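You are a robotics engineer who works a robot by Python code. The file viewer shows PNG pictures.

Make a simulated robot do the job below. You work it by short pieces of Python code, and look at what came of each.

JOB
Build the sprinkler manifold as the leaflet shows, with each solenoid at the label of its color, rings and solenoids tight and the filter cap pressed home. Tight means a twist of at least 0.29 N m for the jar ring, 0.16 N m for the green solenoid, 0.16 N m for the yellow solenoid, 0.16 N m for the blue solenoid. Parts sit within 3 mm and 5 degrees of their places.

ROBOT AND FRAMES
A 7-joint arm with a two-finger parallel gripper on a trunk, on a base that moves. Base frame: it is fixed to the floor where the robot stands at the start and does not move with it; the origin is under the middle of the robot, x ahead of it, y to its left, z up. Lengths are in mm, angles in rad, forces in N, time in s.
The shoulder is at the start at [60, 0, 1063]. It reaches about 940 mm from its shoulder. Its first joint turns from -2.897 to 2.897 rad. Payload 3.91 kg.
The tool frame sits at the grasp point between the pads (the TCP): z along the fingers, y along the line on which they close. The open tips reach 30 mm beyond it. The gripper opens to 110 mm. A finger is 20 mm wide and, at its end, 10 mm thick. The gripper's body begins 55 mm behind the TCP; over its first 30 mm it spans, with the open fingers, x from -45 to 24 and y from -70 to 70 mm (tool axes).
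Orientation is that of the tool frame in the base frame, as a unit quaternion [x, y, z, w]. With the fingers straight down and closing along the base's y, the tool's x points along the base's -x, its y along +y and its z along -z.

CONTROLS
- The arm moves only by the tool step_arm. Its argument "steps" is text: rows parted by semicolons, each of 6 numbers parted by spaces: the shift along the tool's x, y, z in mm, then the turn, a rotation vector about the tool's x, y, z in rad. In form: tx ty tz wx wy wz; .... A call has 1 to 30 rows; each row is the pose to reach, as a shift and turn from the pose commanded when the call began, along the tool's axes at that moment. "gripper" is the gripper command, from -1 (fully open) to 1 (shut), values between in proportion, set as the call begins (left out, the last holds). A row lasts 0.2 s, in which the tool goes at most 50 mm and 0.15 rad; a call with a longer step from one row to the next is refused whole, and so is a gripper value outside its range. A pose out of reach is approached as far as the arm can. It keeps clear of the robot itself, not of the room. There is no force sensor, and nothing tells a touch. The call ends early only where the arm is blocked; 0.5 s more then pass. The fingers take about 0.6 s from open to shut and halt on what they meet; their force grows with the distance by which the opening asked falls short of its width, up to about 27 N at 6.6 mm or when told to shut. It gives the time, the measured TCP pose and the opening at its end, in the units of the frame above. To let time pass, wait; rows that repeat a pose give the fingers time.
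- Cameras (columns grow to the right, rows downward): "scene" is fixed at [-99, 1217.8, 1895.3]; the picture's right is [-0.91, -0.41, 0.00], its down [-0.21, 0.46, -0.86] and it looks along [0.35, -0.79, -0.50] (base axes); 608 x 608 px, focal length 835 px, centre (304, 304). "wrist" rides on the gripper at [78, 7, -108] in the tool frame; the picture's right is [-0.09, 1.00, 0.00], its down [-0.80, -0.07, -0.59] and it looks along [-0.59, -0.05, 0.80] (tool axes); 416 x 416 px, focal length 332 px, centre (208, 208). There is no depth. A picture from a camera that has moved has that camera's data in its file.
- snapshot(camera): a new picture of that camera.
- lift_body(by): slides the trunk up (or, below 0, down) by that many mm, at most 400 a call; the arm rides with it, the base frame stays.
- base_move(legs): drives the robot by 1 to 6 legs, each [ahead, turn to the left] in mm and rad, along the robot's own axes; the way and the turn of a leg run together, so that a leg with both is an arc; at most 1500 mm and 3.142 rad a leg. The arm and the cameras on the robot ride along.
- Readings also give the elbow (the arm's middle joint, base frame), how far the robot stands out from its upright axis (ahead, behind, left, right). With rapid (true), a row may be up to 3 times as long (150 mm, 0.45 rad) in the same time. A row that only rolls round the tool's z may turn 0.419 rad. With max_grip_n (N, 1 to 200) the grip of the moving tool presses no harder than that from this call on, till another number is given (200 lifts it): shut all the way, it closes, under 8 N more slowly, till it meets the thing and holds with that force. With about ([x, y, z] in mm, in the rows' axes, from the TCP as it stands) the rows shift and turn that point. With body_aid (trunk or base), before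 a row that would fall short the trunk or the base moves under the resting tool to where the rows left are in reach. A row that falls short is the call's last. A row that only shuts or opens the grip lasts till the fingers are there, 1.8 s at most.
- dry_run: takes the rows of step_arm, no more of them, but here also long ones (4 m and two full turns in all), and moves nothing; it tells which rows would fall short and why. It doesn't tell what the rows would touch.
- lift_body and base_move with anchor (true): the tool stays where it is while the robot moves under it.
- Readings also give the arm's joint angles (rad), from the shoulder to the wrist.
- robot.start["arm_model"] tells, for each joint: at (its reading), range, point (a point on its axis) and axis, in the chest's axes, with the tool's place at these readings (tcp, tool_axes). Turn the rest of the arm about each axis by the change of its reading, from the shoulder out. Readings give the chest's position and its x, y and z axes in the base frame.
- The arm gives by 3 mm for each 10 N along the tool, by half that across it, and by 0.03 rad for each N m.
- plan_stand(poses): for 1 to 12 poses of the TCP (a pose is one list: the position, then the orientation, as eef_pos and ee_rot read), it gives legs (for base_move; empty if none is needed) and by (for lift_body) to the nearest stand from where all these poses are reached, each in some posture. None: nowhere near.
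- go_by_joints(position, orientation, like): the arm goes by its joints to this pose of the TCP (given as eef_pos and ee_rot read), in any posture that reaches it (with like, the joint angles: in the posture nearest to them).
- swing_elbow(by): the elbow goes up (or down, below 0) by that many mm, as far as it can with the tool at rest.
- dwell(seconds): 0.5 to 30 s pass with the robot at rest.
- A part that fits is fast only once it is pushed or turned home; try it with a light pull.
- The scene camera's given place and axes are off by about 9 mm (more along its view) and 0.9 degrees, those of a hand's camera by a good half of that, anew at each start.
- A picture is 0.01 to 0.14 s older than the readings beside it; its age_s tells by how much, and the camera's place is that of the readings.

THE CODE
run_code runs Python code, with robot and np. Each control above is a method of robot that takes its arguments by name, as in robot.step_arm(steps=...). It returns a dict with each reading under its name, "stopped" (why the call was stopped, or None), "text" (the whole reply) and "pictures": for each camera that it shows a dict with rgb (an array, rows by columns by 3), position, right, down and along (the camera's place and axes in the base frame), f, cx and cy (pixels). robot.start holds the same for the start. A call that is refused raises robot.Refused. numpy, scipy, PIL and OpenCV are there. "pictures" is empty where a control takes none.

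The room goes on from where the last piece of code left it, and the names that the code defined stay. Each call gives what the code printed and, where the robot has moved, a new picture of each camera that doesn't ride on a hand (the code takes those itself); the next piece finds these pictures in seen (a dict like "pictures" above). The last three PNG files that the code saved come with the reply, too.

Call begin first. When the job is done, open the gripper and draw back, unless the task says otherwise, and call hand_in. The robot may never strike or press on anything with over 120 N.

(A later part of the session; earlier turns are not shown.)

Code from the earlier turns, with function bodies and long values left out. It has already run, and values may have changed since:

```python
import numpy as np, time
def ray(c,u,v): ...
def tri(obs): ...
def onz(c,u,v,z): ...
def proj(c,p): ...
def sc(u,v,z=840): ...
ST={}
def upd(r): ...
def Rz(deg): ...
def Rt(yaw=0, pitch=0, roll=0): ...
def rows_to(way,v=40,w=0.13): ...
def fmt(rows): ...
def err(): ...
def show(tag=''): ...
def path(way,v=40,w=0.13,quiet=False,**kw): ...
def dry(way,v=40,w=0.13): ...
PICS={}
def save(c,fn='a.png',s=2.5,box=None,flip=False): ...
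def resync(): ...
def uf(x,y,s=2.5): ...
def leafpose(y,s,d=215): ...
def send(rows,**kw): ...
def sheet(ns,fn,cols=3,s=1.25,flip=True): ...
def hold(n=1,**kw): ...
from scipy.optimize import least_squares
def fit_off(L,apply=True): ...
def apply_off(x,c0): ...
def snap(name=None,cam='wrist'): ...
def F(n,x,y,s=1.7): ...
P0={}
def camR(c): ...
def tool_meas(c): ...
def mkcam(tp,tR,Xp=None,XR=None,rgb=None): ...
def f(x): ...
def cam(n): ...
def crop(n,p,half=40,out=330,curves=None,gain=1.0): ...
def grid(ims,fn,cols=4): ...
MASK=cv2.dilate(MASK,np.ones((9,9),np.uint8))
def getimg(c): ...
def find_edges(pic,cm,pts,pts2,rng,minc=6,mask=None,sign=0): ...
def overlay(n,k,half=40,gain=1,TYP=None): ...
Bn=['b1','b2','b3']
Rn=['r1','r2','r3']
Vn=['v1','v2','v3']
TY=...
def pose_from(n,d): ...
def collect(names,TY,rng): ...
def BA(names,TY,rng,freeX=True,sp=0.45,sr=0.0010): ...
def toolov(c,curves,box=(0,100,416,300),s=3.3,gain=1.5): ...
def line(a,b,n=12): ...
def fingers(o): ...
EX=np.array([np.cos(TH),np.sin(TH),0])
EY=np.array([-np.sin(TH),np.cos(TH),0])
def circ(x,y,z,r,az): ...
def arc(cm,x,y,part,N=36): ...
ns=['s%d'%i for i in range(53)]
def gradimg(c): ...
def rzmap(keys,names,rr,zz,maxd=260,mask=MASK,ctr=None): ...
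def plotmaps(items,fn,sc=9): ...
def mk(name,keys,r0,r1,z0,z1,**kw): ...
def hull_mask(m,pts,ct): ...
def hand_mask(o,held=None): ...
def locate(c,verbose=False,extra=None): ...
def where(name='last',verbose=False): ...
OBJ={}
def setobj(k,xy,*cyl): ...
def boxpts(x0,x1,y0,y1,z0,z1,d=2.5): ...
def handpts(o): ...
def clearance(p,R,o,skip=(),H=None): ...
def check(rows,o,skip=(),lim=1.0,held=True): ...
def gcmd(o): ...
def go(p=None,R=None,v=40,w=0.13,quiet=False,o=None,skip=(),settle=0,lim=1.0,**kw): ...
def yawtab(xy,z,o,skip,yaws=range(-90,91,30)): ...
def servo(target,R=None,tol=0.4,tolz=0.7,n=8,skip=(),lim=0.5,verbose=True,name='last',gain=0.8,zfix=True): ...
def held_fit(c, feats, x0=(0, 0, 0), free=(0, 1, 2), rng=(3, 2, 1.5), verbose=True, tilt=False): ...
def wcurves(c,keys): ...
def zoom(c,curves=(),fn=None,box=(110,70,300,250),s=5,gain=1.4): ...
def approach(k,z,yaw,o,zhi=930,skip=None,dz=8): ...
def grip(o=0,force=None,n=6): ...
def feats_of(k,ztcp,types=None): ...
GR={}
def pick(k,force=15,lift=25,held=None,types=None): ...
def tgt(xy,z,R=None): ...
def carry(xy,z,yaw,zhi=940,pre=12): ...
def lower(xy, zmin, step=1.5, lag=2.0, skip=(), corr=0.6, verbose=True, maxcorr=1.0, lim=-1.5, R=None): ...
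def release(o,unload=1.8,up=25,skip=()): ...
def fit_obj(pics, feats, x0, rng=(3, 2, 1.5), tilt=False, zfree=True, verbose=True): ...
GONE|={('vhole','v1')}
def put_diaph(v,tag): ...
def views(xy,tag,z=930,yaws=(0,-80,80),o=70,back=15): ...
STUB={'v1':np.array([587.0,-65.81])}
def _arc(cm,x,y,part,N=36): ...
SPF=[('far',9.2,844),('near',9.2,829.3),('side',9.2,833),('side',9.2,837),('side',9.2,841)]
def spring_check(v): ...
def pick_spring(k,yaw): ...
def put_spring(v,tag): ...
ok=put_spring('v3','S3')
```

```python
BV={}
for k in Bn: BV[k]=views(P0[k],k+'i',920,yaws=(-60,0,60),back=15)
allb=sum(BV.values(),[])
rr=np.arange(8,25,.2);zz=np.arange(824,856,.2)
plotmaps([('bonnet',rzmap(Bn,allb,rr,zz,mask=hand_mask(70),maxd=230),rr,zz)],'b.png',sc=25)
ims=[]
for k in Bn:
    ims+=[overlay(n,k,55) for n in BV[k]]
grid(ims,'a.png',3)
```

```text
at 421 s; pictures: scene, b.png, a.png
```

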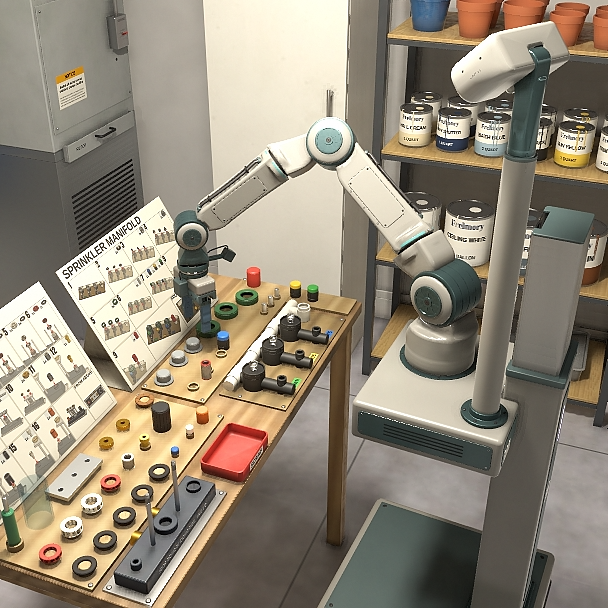

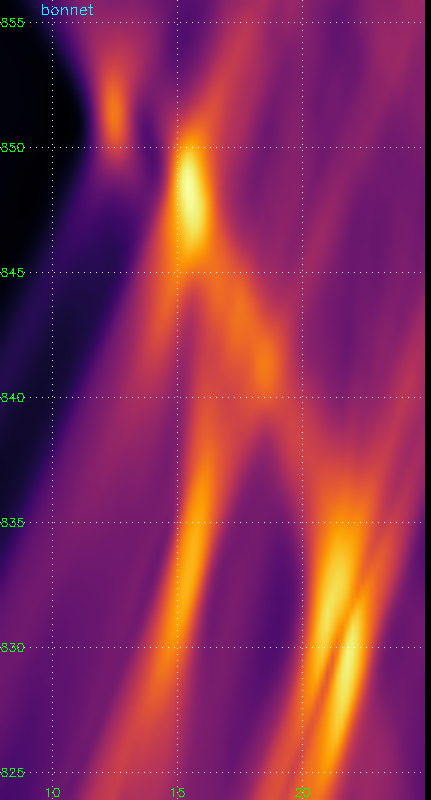

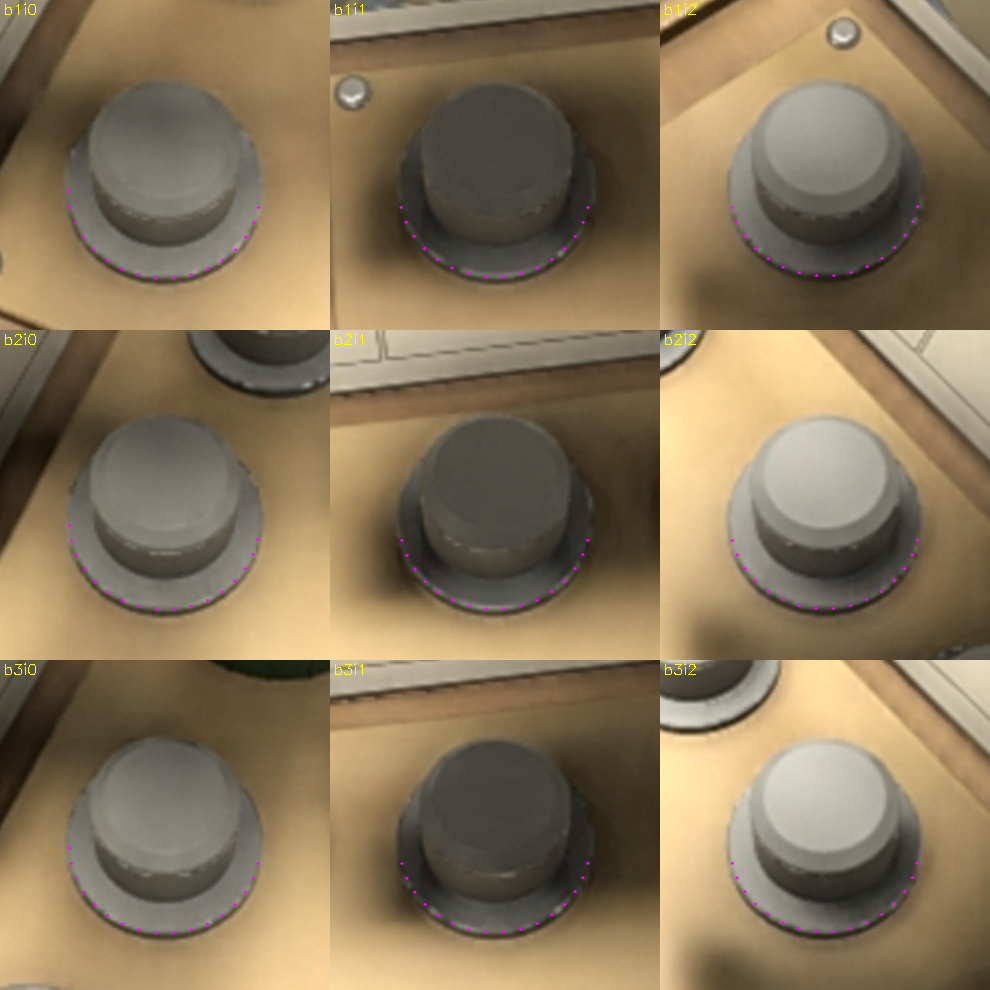

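```python
BF=[('near',21.6,828.4),('far',15.4,848.3),('near',15.3,832)]
for k in Bn:
    x,cf=fit_obj([PICS[n] for n in BV[k]],BF,P0[k],rng=(1.5,1.0));P0[k][:2]=x[:2];setobj(k,P0[k],(21.6,832),(15.5,851.4))
TY['flange']=(Bn,'near',21.6,828.4);TY['domeF']=(Bn,'far',15.4,848.3);TY['domeB']=(Bn,'near',15.3,832)
approach('b1',865.3,0,42)
pick('b1',18,held=[(22,828,832),(15.6,828,852)])
```

```text
obj xy [772.31   3.31] shift [ 0.11 -0.15  0.33] tilt [-0.  0.] sd [0.06 0.05 0.14] [0.06 0.06] n 192 med 0.22
obj xy [781.56 -72.71] shift [ 0.01 -0.05  0.21] tilt [0. 0.] sd [0.06 0.05 0.12] [0.06 0.06] n 194 med 0.16
obj xy [ 779.16 -132.35] shift [-0.02 -0.06  0.06] tilt [0. 0.] sd [0.06 0.05 0.13] [0.06 0.06] n 192 med 0.17
servo it 1 true [772.13   2.78 888.96] err [-0.18 -0.53  0.66] rot [-0.21  0.    0.18] true-cmd [ 0.21 -0.61 -0.58] n 99 sd [0.1  0.08 0.17]
servo it 2 true [772.74   2.78 872.94] err [ 0.43 -0.54 -0.36] rot [ 0.1  -0.06 -0.25] true-cmd [ 0.57 -1.4  -0.55] n 86 sd [0.1  0.08 0.17]
cl 3.4 b1 t=428.7 p [771.8   3.  865.3] e [-0.37 -1.18 -0.19] rot [-0.02  0.08  0.02] open 42.0 q [-0.11  0.91  0.47  1.48 -0.48  0.87  0.73]
servo it 1 true [772.7    3.5  864.99] err [ 0.39  0.18 -0.31] rot [ 0.08 -0.13 -0.24] true-cmd [ 0.92 -1.13 -0.72] n 82 sd [0.1  0.08 0.15]
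opening 30.0
grasp at [772.4    3.25 865.44] off [ 0.09  0.07 -0.  ]
held shift [ 0.14 -0.14 -0.02] tilt [-0.  0.] sd [0.06 0.09 0.05] n [21, 20, 22] med 0.26
cl 18.4 board t=433.2 p [771.5   4.1 889.7] e [-0.28 -0.53 -1.01] rot [ 0.03 -0.   -0.11] open 30.0 q [-0.11  0.87  0.48  1.48 -0.46  0.91  0.72]
held shift [ 0.27 -0.22  0.  ] tilt [-0.  0.] sd [0.07 0.09 0.05] n [19, 20, 22] med 0.34
at 433 s; pictures: scene, a.png
```

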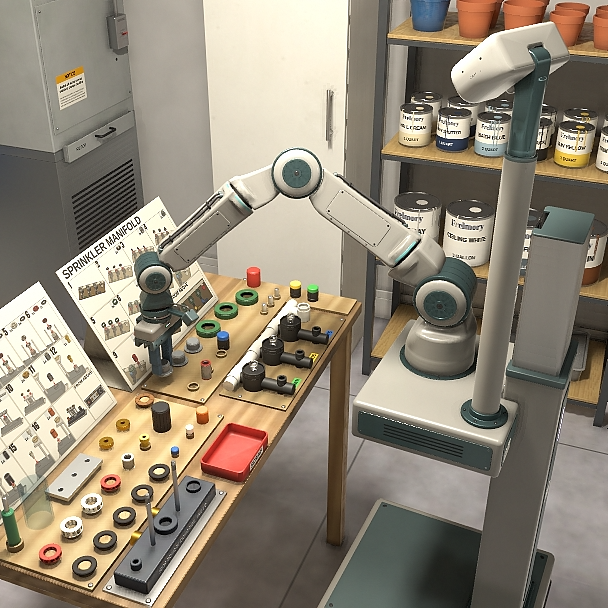

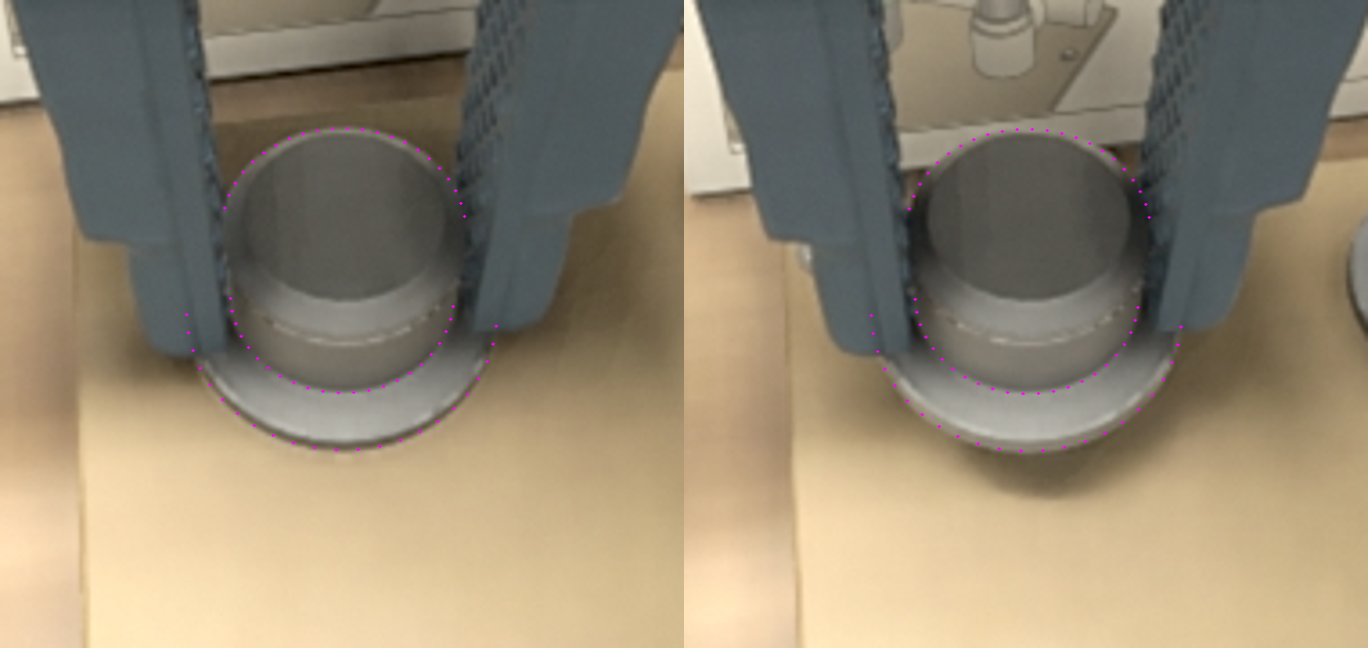

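```python
GR['x']=np.array([0.15,0,0,0,0])
def put_bonnet(v,auto=True):
    zs=GR['z']+40.0;i=v[1]
    carry(P0[v],zs+22,0,zhi=950,pre=10)
    a=zoom(PICS['last'],s=3.5,gain=1.6)
    p,l=lower(P0[v],zs+6,step=3,lag=2.2,skip={v,'D'+i,'S'+i})
    if l<=2.2:
        servo(tgt(P0[v],zs+5),tol=0.4,tolz=1.2,skip={v,'D'+i,'S'+i})
        p,l=lower(P0[v],zs-2.5,step=1.2,lag=2.2,skip={v,'D'+i,'S'+i})
    print('seat err',p[2]-zs)
    grid([a,zoom(PICS['last'],s=3.5,gain=1.6)],'b.png',2)
    if auto and abs(p[2]-zs)<0.9:
        release(40,unload=2.2,up=30);setobj('B'+i,P0[v],(15.5,891.5),(21.6,872));return True
put_bonnet('v1',False)
```

```text
servo it 2 true [587.72 -66.4  937.2 ] err [ 0.19 -0.36 -0.24] rot [-0.02 -0.06  0.21] true-cmd [ 1.4  -1.83 -0.43] n 58 sd [0.11 0.1  0.24]
servo it 0 true [587.81 -66.18 927.18] err [ 0.29 -0.14 -0.26] rot [ 0.04 -0.09  0.16] true-cmd [ 1.5  -1.61 -0.46] n 59 sd [0.1  0.1  0.23]
  z 923.55 lag -0.65 xyerr [-0.66 -0.58] cmdxy [-1.37  1.56] rot [-0.   -0.25  0.25] o 30.0
  z 920.81 lag -0.39 xyerr [-1.48  0.88] cmdxy [-0.97  1.91] rot [ 0.01 -0.27  0.29] o 30.0
  z 917.37 lag -0.83 xyerr [0.11 0.43] cmdxy [-0.09  1.39] rot [ 0.07 -0.22  0.23] o 30.0
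  z 914.47 lag -0.73 xyerr [ 0.23 -0.56] cmdxy [-0.15  1.13] rot [ 0.03 -0.25  0.25] o 30.0
  z 912.66 lag 0.46 xyerr [ 0.25 -0.51] cmdxy [-0.29  1.46] rot [ 0.01 -0.23  0.26] o 30.0
  z 911.35 lag 0.37 xyerr [-0.26  0.27] cmdxy [-0.44  1.76] rot [ 0.03 -0.22  0.24] o 30.0
servo it 0 true [587.27 -65.79 911.33] err [-0.26  0.26  0.89] rot [ 0.03 -0.22  0.24] true-cmd [ 0.18 -1.51 -0.09] n 59 sd [0.09 0.09 0.19]
  z 909.98 lag -0.17 xyerr [-0.03  0.36] cmdxy [-0.29  1.61] rot [ 0.07 -0.29  0.26] o 30.0
  z 908.64 lag -0.31 xyerr [ 0.35 -0.66] cmdxy [-0.27  1.39] rot [ 0.06 -0.26  0.27] o 30.0
  z 907.69 lag -0.05 xyerr [-0.03  0.8 ] cmdxy [-0.48  1.79] rot [ 0.04 -0.18  0.23] o 30.0
  z 906.43 lag -0.12 xyerr [ 0.31 -0.05] cmdxy [-0.46  1.31] rot [ 0.05 -0.25  0.28] o 30.0
  z 906.05 lag 0.71 xyerr [0.15 0.18] cmdxy [-0.65  1.35] rot [ 0.04 -0.27  0.15] o 30.0
  z 905.92 lag 1.77 xyerr [0.08 0.36] cmdxy [-0.74  1.23] rot [ 0.07 -0.27  0.22] o 30.0
  z 905.59 lag 2.64 xyerr [0.21 0.37] cmdxy [-0.78  1.02] rot [ 0.06 -0.34  0.23] o 30.0
seat err 0.15251776615605195
at 446 s; pictures: scene, b.png
```

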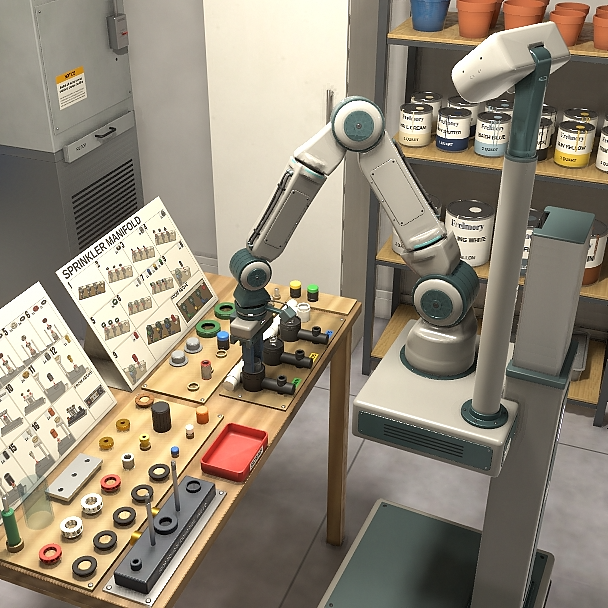

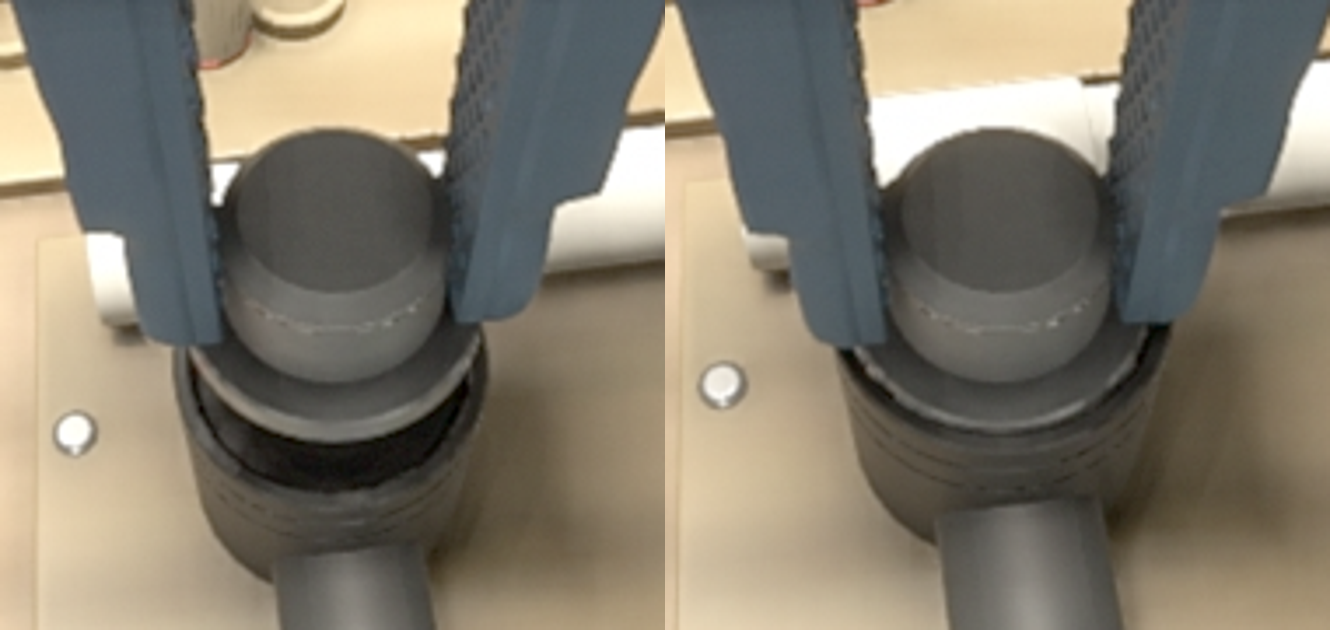

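```python
release(40,unload=2.2,up=30);setobj('B1',P0['v1'],(15.5,891.5),(21.6,872))
BON={}
def bonnet_check(v):
    n_=views(P0[v],v+'i',945,yaws=(0,-80))
    x,cf=fit_obj([PICS[n] for n in n_],[(a,r,z+40.2) for a,r,z in BF[1:]],P0[v],rng=(2,1.5),tilt=True);BON[v]=x
    return [crop(n,np.r_[P0[v][:2],875],55,500,cf(PICS[n]),1.5) for n in n_]
grid(bonnet_check('v1'),'c.png',2)
print(yawtab(P0['b2'],865,40,{'b2'}))
approach('b2',865.3,55,41,zhi=945)
pick('b2',18,held=[(22,828,832),(15.6,828,852)])
```

```text
released, opening 40.5
obj xy [586.68 -65.86] shift [-0.69  0.18  0.66] tilt [ 0.77 -0.62] sd [0.1 0.1 0.2] [1.17 1.35] n 87 med 0.26
-90:7board -60:7board -30:4b3 0:2b3 30:7board 60:7board 90:7board
servo it 1 true [781.35 -73.2  888.38] err [-0.21 -0.49  0.08] rot [0.18 0.01 0.11] true-cmd [ 0.8  -1.4   0.13] n 91 sd [0.09 0.08 0.23]
servo it 3 true [781.2  -73.35 874.05] err [-0.36 -0.63  0.75] rot [0.17 0.   0.06] true-cmd [ 0.1  -2.19  0.05] n 95 sd [0.08 0.06 0.18]
cl 3.9 b2 t=463.1 p [781.  -73.3 864.8] e [-0.1  -2.15 -1.2 ] rot [ 0.36 -0.02  0.16] open 41.2 q [ 0.16  0.94  0.69  1.55 -0.71  0.91 -0.2 ]
servo it 0 true [781.47 -72.94 865.42] err [-0.09 -0.22  0.12] rot [ 0.1  -0.01  0.12] true-cmd [ 0.37 -1.78 -0.58] n 90 sd [0.08 0.06 0.2 ]
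opening 29.9
grasp at [781.73 -72.69 865.24] off [ 0.11  0.13 -0.  ]
held shift [ 0.17 -0.19  0.01] tilt [-0. -0.] sd [0.08 0.1  0.05] n [19, 19, 22] med 0.43
cl 18.7 board t=467.0 p [780.4 -71.9 890.3] e [-0.7  -0.75 -0.7 ] rot [ 0.36 -0.02  0.16] open 29.9 q [ 0.17  0.9   0.71  1.55 -0.68  0.95 -0.22]
held shift [ 0.14 -0.16  0.01] tilt [-0. -0.] sd [0.07 0.08 0.05] n [20, 20, 22] med 0.24
at 467 s; pictures: scene, c.png, a.png
```

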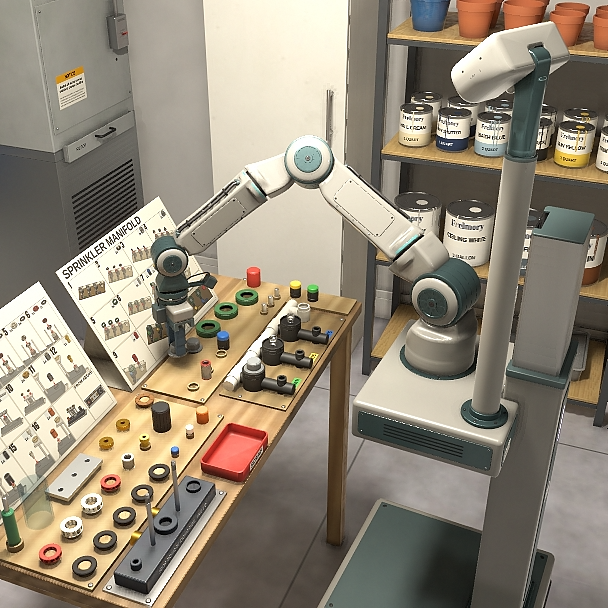

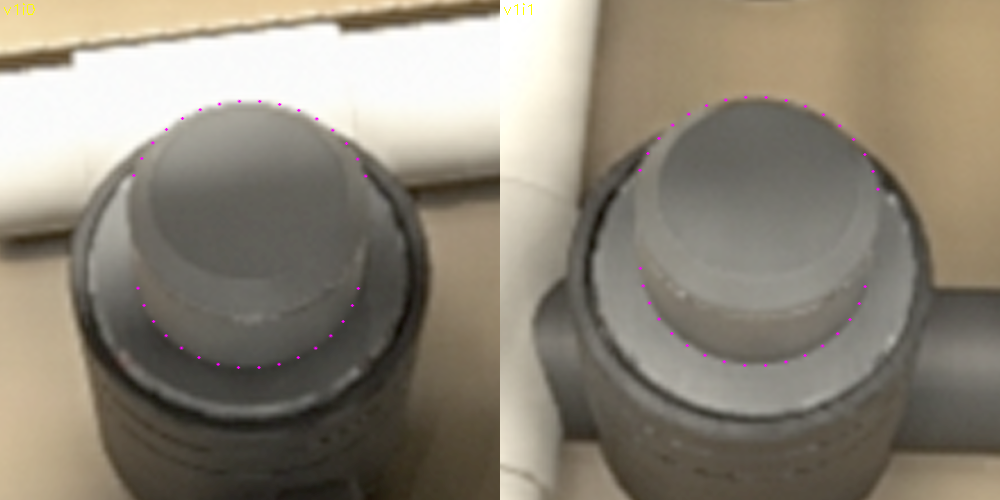

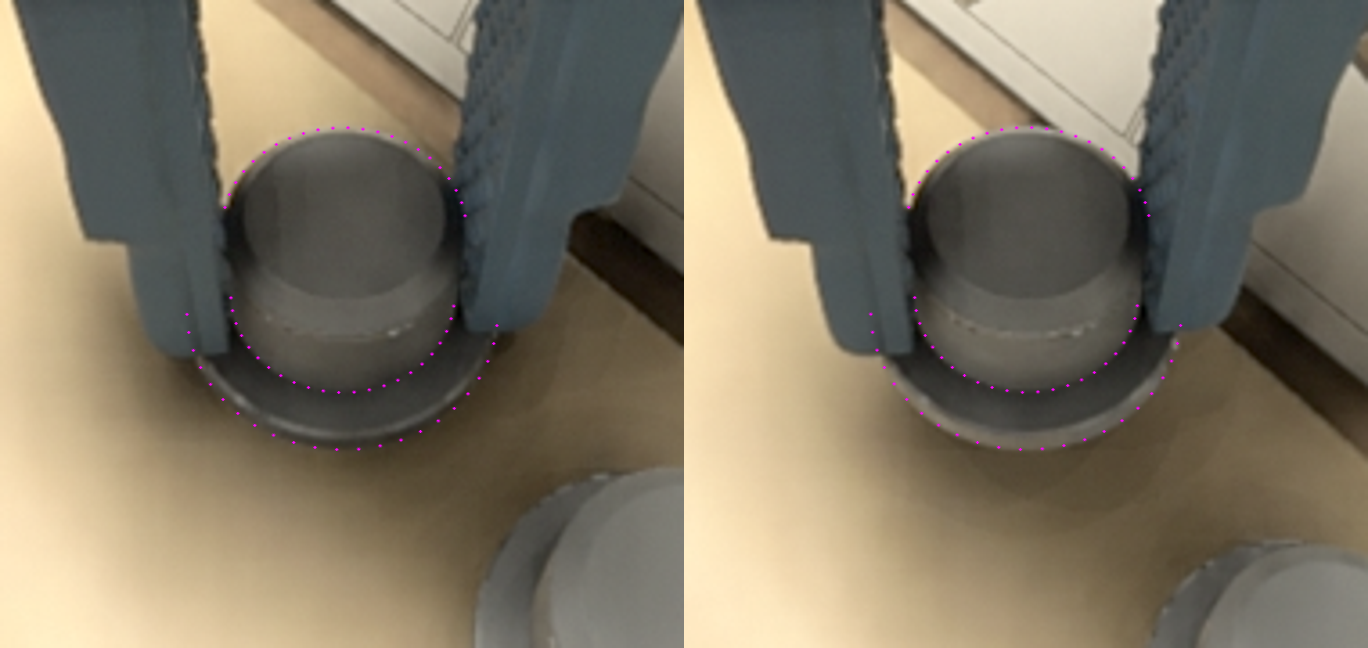

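```python
GONE|={('vout','v1')}
GR['x']=np.array([0.15,0,0,0,0])
ok=put_bonnet('v2');print(ok)
if ok:
    GONE|={('vout','v2')}
    approach('b3',865.3,0,41,zhi=945)
    pick('b3',18,held=[(22,828,832),(15.6,828,852)])
```

```text
servo it 0 true [ 593.41 -171.47  937.06] err [ 0.51 -0.57 -0.18] rot [-0.29 -0.19  0.01] true-cmd [ 0.51 -0.57 -0.18] n 83 sd [0.12 0.1  0.18]
servo it 6 true [ 592.51 -170.86  927.04] err [-0.39  0.03 -0.2 ] rot [ 0.21  0.07 -0.01] true-cmd [ 1.29 -1.8  -0.62] n 87 sd [0.11 0.09 0.17]
  z 924.22 lag 0.07 xyerr [-0.34  0.39] cmdxy [-1.38  1.82] rot [ 0.13  0.05 -0.19] o 29.9
  z 921.39 lag 0.24 xyerr [0.15 0.4 ] cmdxy [-1.18  1.59] rot [ 0.17  0.01 -0.18] o 29.9
  z 918.23 lag 0.08 xyerr [-0.73 -0.22] cmdxy [-1.26  1.35] rot [ 0.2   0.07 -0.29] o 29.9
  z 915.61 lag 0.47 xyerr [-0.63 -0.22] cmdxy [-0.82  1.48] rot [ 0.16  0.07 -0.31] o 29.9
  z 912.00 lag -0.14 xyerr [0.26 0.11] cmdxy [-0.45  1.61] rot [ 0.17  0.11 -0.21] o 29.9
  z 911.32 lag -0.07 xyerr [0.07 0.17] cmdxy [-0.6   1.54] rot [ 0.18  0.08 -0.25] o 29.9
servo it 0 true [ 592.99 -170.71  911.31] err [0.09 0.18 1.06] rot [ 0.18  0.08 -0.25] true-cmd [ 0.7  -1.36 -0.6 ] n 74 sd [0.09 0.08 0.14]
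  z 911.28 lag 1.17 xyerr [0.1  0.26] cmdxy [-0.64  1.43] rot [ 0.19  0.08 -0.27] o 29.9
  z 910.18 lag 1.27 xyerr [0.15 0.36] cmdxy [-0.7   1.28] rot [ 0.17  0.01 -0.21] o 29.9
  z 908.47 lag 0.76 xyerr [0.48 0.2 ] cmdxy [-0.79  1.06] rot [ 0.18  0.04 -0.23] o 29.9
  z 907.82 lag 1.31 xyerr [-0.86 -0.36] cmdxy [-1.08  0.94] rot [ 0.22 -0.1  -0.25] o 29.9
  z 906.58 lag 1.28 xyerr [-0.77 -0.3 ] cmdxy [-0.56  1.16] rot [ 0.15  0.09 -0.25] o 29.9
  z 906.19 lag 2.08 xyerr [-0.63 -0.57] cmdxy [-0.1   1.34] rot [ 0.17  0.08 -0.24] o 29.9
  z 905.92 lag 3.01 xyerr [-0.51 -0.33] cmdxy [0.28 1.68] rot [-0.05  0.05 -0.2 ] o 29.9
seat err 0.6756647287804753
released, opening 40.1
True
servo it 0 true [ 779.02 -132.97  888.43] err [-0.13 -0.62  0.13] rot [-0.03  0.15 -0.06] true-cmd [-0.13 -0.62  0.13] n 117 sd [0.08 0.08 0.16]
servo it 2 true [ 779.68 -132.18  873.2 ] err [ 0.52  0.17 -0.1 ] rot [-0.02  0.17 -0.09] true-cmd [ 1.39 -1.1   0.2 ] n 109 sd [0.07 0.07 0.13]
cl 3.0 b3 t=493.6 p [ 779.8 -132.5  863.7] e [ 1.51 -1.42 -1.29] rot [-0.02  0.21 -0.16] open 40.9 q [ 0.15  0.85  0.49  1.61 -0.51  0.81  0.54]
servo it 1 true [ 778.75 -132.19  865.41] err [-0.41  0.16  0.11] rot [-0.06  0.11 -0.06] true-cmd [ 0.33 -1.   -0.34] n 104 sd [0.07 0.07 0.13]
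opening 30.3
grasp at [ 779.01 -132.07  865.24] off [-0.15 -0.29 -0.  ]
held shift [-0.29 -0.11 -0.01] tilt [0. 0.] sd [0.06 0.07 0.05] n [21, 20, 22] med 0.15
cl 18.4 board t=497.9 p [ 778.6 -133.1  889.1] e [ 0.18 -1.91 -1.65] rot [-0.02  0.21 -0.16] open 30.3 q [ 0.18  0.81  0.53  1.61 -0.5   0.86  0.53]
held shift [-0.14 -0.25  0.01] tilt [-0. -0.] sd [0.07 0.09 0.05] n [18, 21, 20] med 0.33
at 498 s; pictures: scene, b.png, a.png
```

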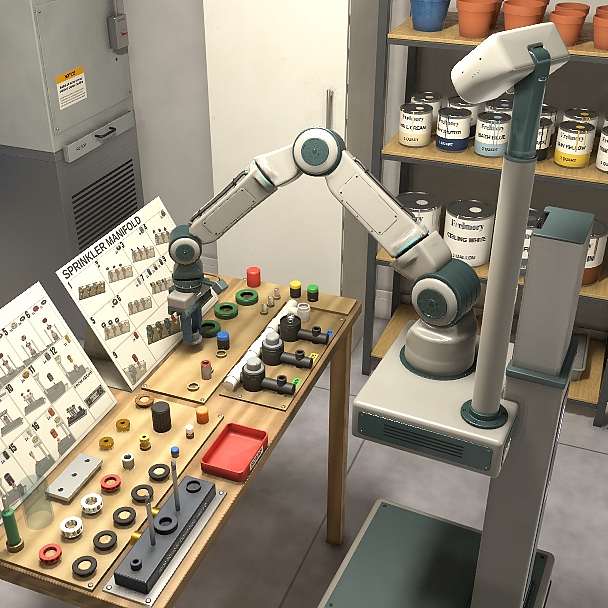

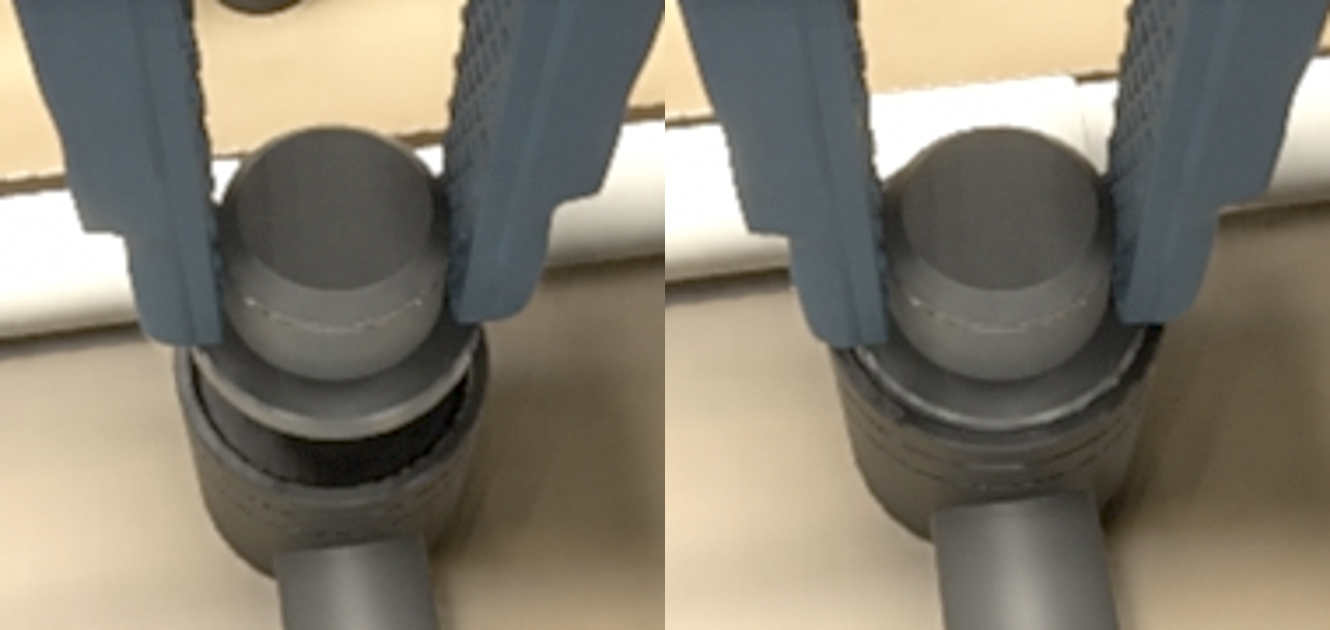

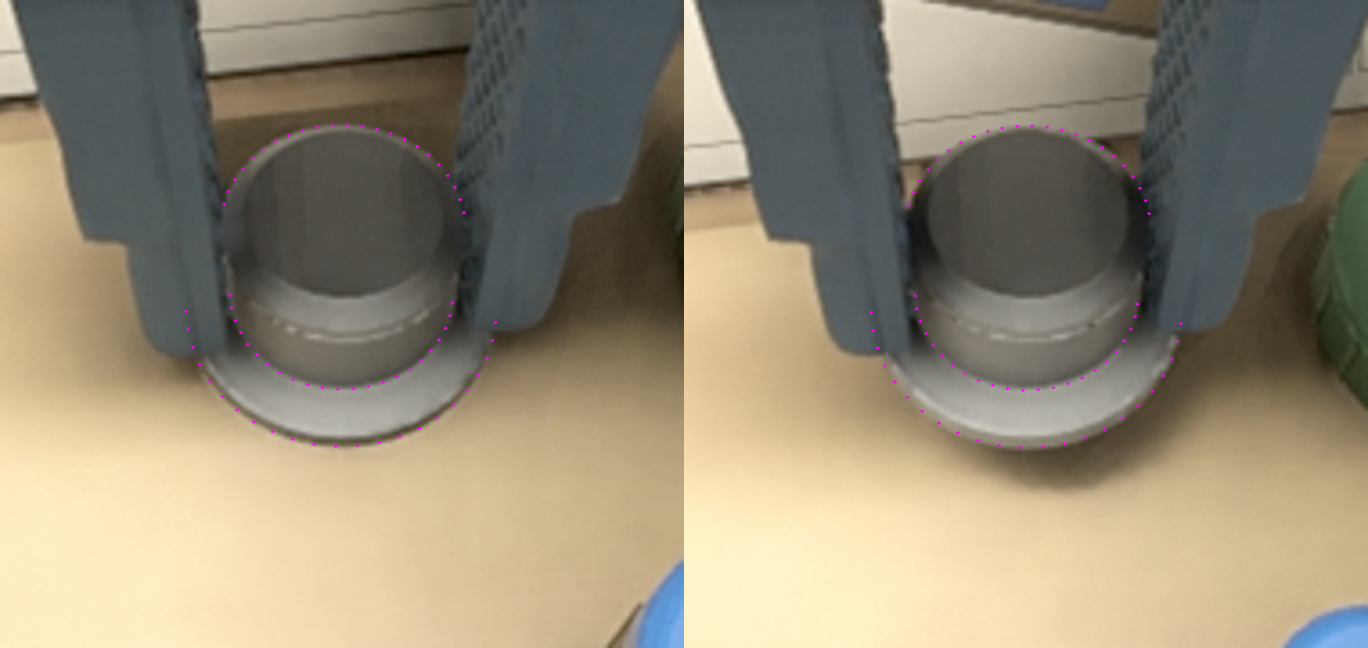

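```python
GR['x']=np.array([-0.2,0,0,0,0])
ok=put_bonnet('v3');print(ok)
if ok:
    GONE|={('vout','v3')}
    grid(bonnet_check('v3')+bonnet_check('v2'),'c.png',2)
```

```text
servo it 0 true [ 597.42 -276.2   937.3 ] err [-0.5  -0.49  0.07] rot [-0.02 -0.01 -0.04] true-cmd [-0.5  -0.49  0.07] n 112 sd [0.1  0.09 0.14]
servo it 1 true [ 597.91 -275.82  926.74] err [-0.01 -0.11 -0.49] rot [-0.05 -0.01  0.04] true-cmd [ 0.4  -1.06  0.26] n 109 sd [0.09 0.08 0.13]
  z 923.50 lag -0.24 xyerr [-0.01 -0.23] cmdxy [-0.41  1.02] rot [0.01 0.01 0.01] o 30.3
  z 920.39 lag -0.35 xyerr [-0.28  0.14] cmdxy [-0.4   1.16] rot [-0.07  0.01 -0.  ] o 30.3
  z 917.08 lag -0.66 xyerr [ 0.19 -1.07] cmdxy [-0.23  1.07] rot [ 0.01 -0.01 -0.04] o 30.3
  z 915.15 lag 0.41 xyerr [-0.11  0.08] cmdxy [-0.35  1.72] rot [-0.05 -0.01 -0.05] o 30.3
  z 912.06 lag 0.32 xyerr [-0.4  -0.03] cmdxy [-0.28  1.67] rot [-0.07 -0.04 -0.  ] o 30.3
  z 911.15 lag 0.24 xyerr [0.49 0.33] cmdxy [-0.04  1.69] rot [-0.08 -0.01 -0.02] o 30.3
servo it 7 true [ 597.7  -275.78  909.44] err [-0.22 -0.07 -0.8 ] rot [-0.01  0.03 -0.02] true-cmd [ 0.   -1.03 -0.2 ] n 93 sd [0.09 0.08 0.13]
  z 908.48 lag 0.24 xyerr [-0.03 -0.12] cmdxy [-0.09  1.01] rot [-0.02  0.05 -0.01] o 30.3
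  z 907.13 lag 0.10 xyerr [ 0.29 -1.03] cmdxy [-0.08  1.08] rot [-0.01  0.02 -0.05] o 30.3
  z 906.08 lag 0.25 xyerr [-0.11 -0.12] cmdxy [-0.25  1.7 ] rot [-0.01 -0.02  0.01] o 30.3
  z 906.04 lag 1.41 xyerr [-0.09 -0.13] cmdxy [-0.18  1.77] rot [-0.01  0.02  0.02] o 30.3
  z 905.99 lag 2.55 xyerr [-0.07 -0.14] cmdxy [-0.13  1.85] rot [-0.    0.02  0.02] o 30.3
seat err 0.7539002117392783
released, opening 40.5
True
obj xy [ 598.91 -275.58] shift [0.79 0.13 0.68] tilt [ 2.17 -0.43] sd [0.1  0.11 0.19] [1.29 1.23] n 87 med 0.18
obj xy [ 593.66 -170.92] shift [ 0.92 -0.03  0.91] tilt [ 3.56 -0.05] sd [0.1  0.1  0.18] [1.3 1.3] n 88 med 0.22
at 527 s; pictures: scene, b.png, c.png
```

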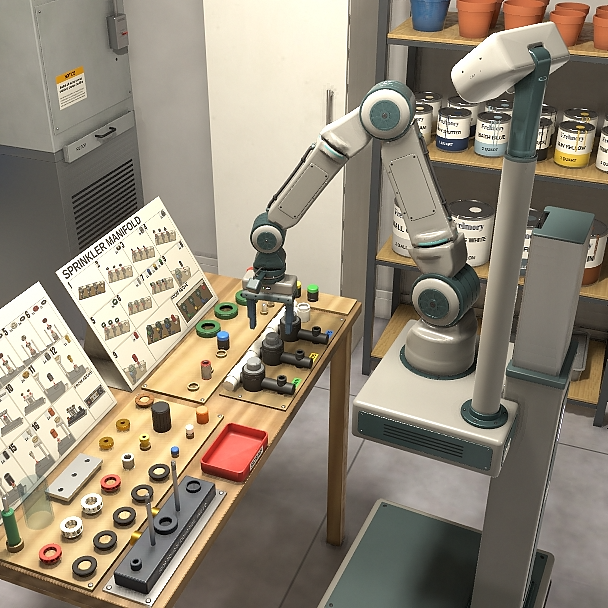

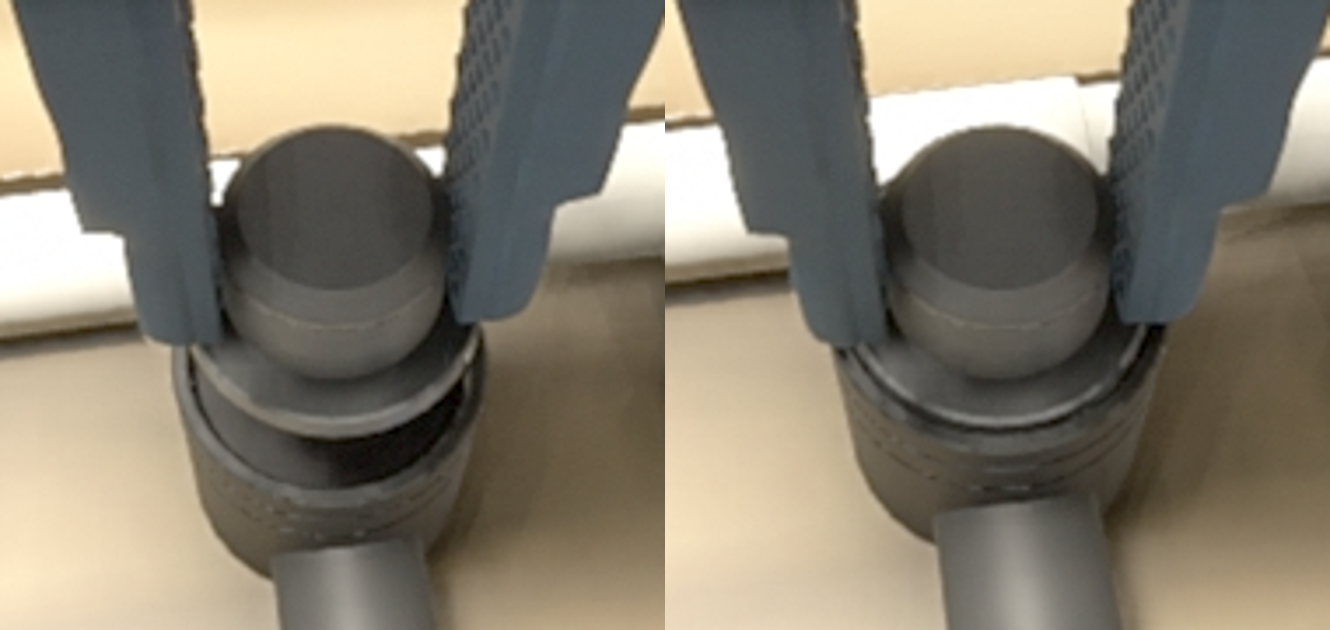

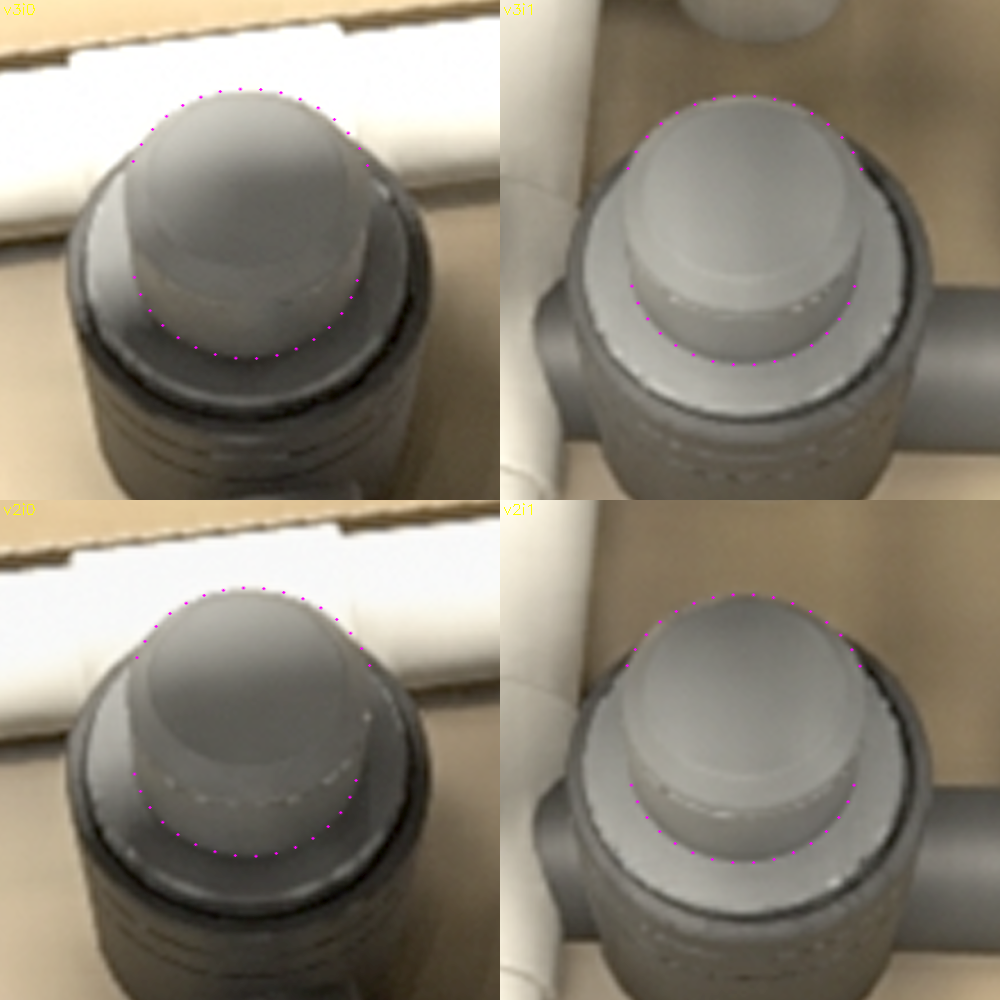

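```python
def cyl_sil(cm,c0,ax,r,ts):
    out=[]
    for sg in (1,-1):
        P=c0+np.outer(ts,ax);v=cm['position']-P;v-=np.outer(v@ax,ax);d=np.linalg.norm(v,axis=1)[:,None];v/=d;w=np.cross(ax,v)
        ca=r/d;out.append(P+r*(v*ca+sg*w*np.sqrt(1-ca**2)))
    return out
def fit_pipe(ts,x0,names,show=None):
    x=np.array(x0,float);base=np.r_[P0['v2'][:2],0]
    cen=lambda x:base+EX*x[0]+[0,0,x[1]]
    for rng in (6,4,2):
        O=[]
        for n in names:
            cm=cam(n)
            for j,(a,b) in enumerate(zip(cyl_sil(cm,cen(x),EY,x[2],ts),cyl_sil(cm,cen(x),EY,x[2],ts+.5))):
                if ((a-cm['position'])@cm['along']).min()<40: continue
                e,nn,ok=find_edges(PICS[n],cm,a,b,rng,mask=MASK,minc=15)
                if ok.sum(): O.append((cm,j,ts[ok],e[ok],nn[ok]))
        s=least_squares(lambda x:np.concatenate([((proj(cm,cyl_sil(cm,cen(x),EY,x[2],t)[j])-e)*nn).sum(1) for cm,j,t,e,nn in O]),x,loss='cauchy',f_scale=0.5);x=s.x
    print(x,'top',x[1]+x[2],np.median(np.abs(s.fun)),len(s.fun));return x,cen(x)
xp,cp=fit_pipe(np.r_[np.linspace(35,70,8),np.linspace(-70,-35,8)],[44,841,13],ns)
xt,ctt=fit_pipe(np.r_[np.linspace(-18,18,8),np.linspace(87,123,8),np.linspace(-123,-87,8)],[xp[0],xp[1],xp[2]+1.5],ns)
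grid([crop(n,ctt,90,440,cyl_sil(cam(n),ctt,EY,xt[2],np.linspace(-20,20,12))+cyl_sil(cam(n),cp,EY,xp[2],np.linspace(30,70,12))) for n in('s1','s14','s22')],'a.png',3)
```

```text
code48:6: RuntimeWarning: invalid value encountered in sqrt
  ca=r/d;out.append(P+r*(v*ca+sg*w*np.sqrt(1-ca**2)))
[ 42.06 839.23  13.33] top 852.5635380589018 0.26988373572774915 677
[ 42.24 840.72  14.72] top 855.4400689947811 0.3261839706535329 797
at 527 s; pictures: a.png
```

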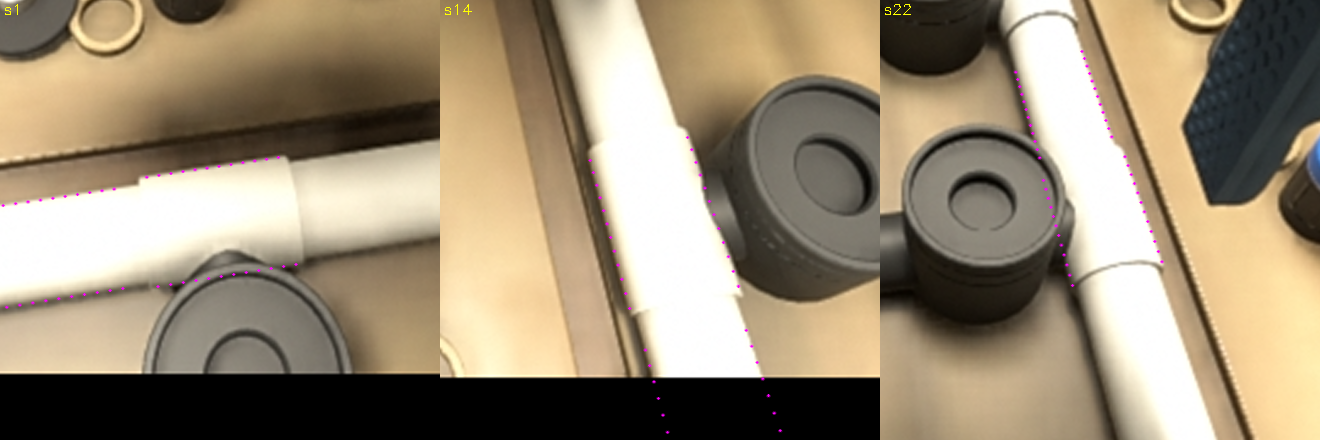

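```python
OBJ['pipe']=[(*(np.r_[P0['v2'][:2],0]+EX*42.2+EY*t)[:2],15,856) for t in np.arange(-222,150,5)]
for i,v in enumerate(Vn): setobj('B%d'%(i+1),P0[v],(16,892.3),(22,873))
for k in Rn: print(k,yawtab(P0[k],861,71,{k},range(-60,91,15)))
approach('r1',861.2,10,71,zhi=945)
pick('r1',200,held=[(30.5,828,844)])
grid([zoom(PICS[n],box=(60,30,350,270),s=2.4) for n in('g0','g1')],'b.png',2)
```

```text
r1 -60:1leaflet -45:3board -30:3board -15:3board 0:3board 15:3board 30:3board 45:3board 60:2leaflet 75:-1leaflet 90:-1leaflet
r2 -60:3board -45:3board -30:1r3 -15:1r3 0:1r3 15:1r3 30:3board 45:3board 60:3board 75:2leaflet 90:2leaflet
r3 -60:3board -45:3board -30:1r2 -15:1r2 0:1r2 15:1r2 30:3board 45:3board 60:3board 75:3board 90:3board
servo it 1 true [ 783.38 -210.84  884.52] err [-0.25 -0.39  0.32] rot [ 0.09 -0.02 -0.05] true-cmd [ 0.06 -1.59  0.74] n 109 sd [0.07 0.07 0.12]
servo it 2 true [ 784.07 -210.55  869.14] err [ 0.44 -0.11 -0.06] rot [ 0.12 -0.03 -0.05] true-cmd [ 0.74 -0.11  0.52] n 101 sd [0.07 0.06 0.1 ]
cl 2.3 board t=534.6 p [ 783.7 -212.9  860.5] e [ 0.37 -2.45 -0.12] rot [ 0.1   0.12 -0.02] open 70.2 q [ 0.35  0.88  0.58  1.63 -0.61  0.82  0.29]
servo it 1 true [ 783.87 -210.64  861.61] err [ 0.25 -0.2   0.41] rot [ 0.12 -0.02 -0.06] true-cmd [ 0.84 -1.03  0.63] n 91 sd [0.08 0.06 0.12]
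opening 56.0
grasp at [ 783.98 -210.48  861.3 ] off [0.34 0.09 0.  ]
held shift [ 0.31 -0.24  0.01] tilt [ 0.01 -0.01] sd [0.06 0.08 0.05] n [28, 22, 23] med 0.31
cl 13.7 board t=538.6 p [ 783.4 -211.   885.9] e [ 0.37 -1.39 -0.08] rot [ 0.11  0.01 -0.02] open 56.0 q [ 0.36  0.83  0.6   1.62 -0.58  0.87  0.27]
held shift [ 0.42 -0.18  0.  ] tilt [ 0. -0.] sd [0.06 0.06 0.05] n [28, 22, 23] med 0.16
at 539 s; pictures: scene, a.png, b.png
```

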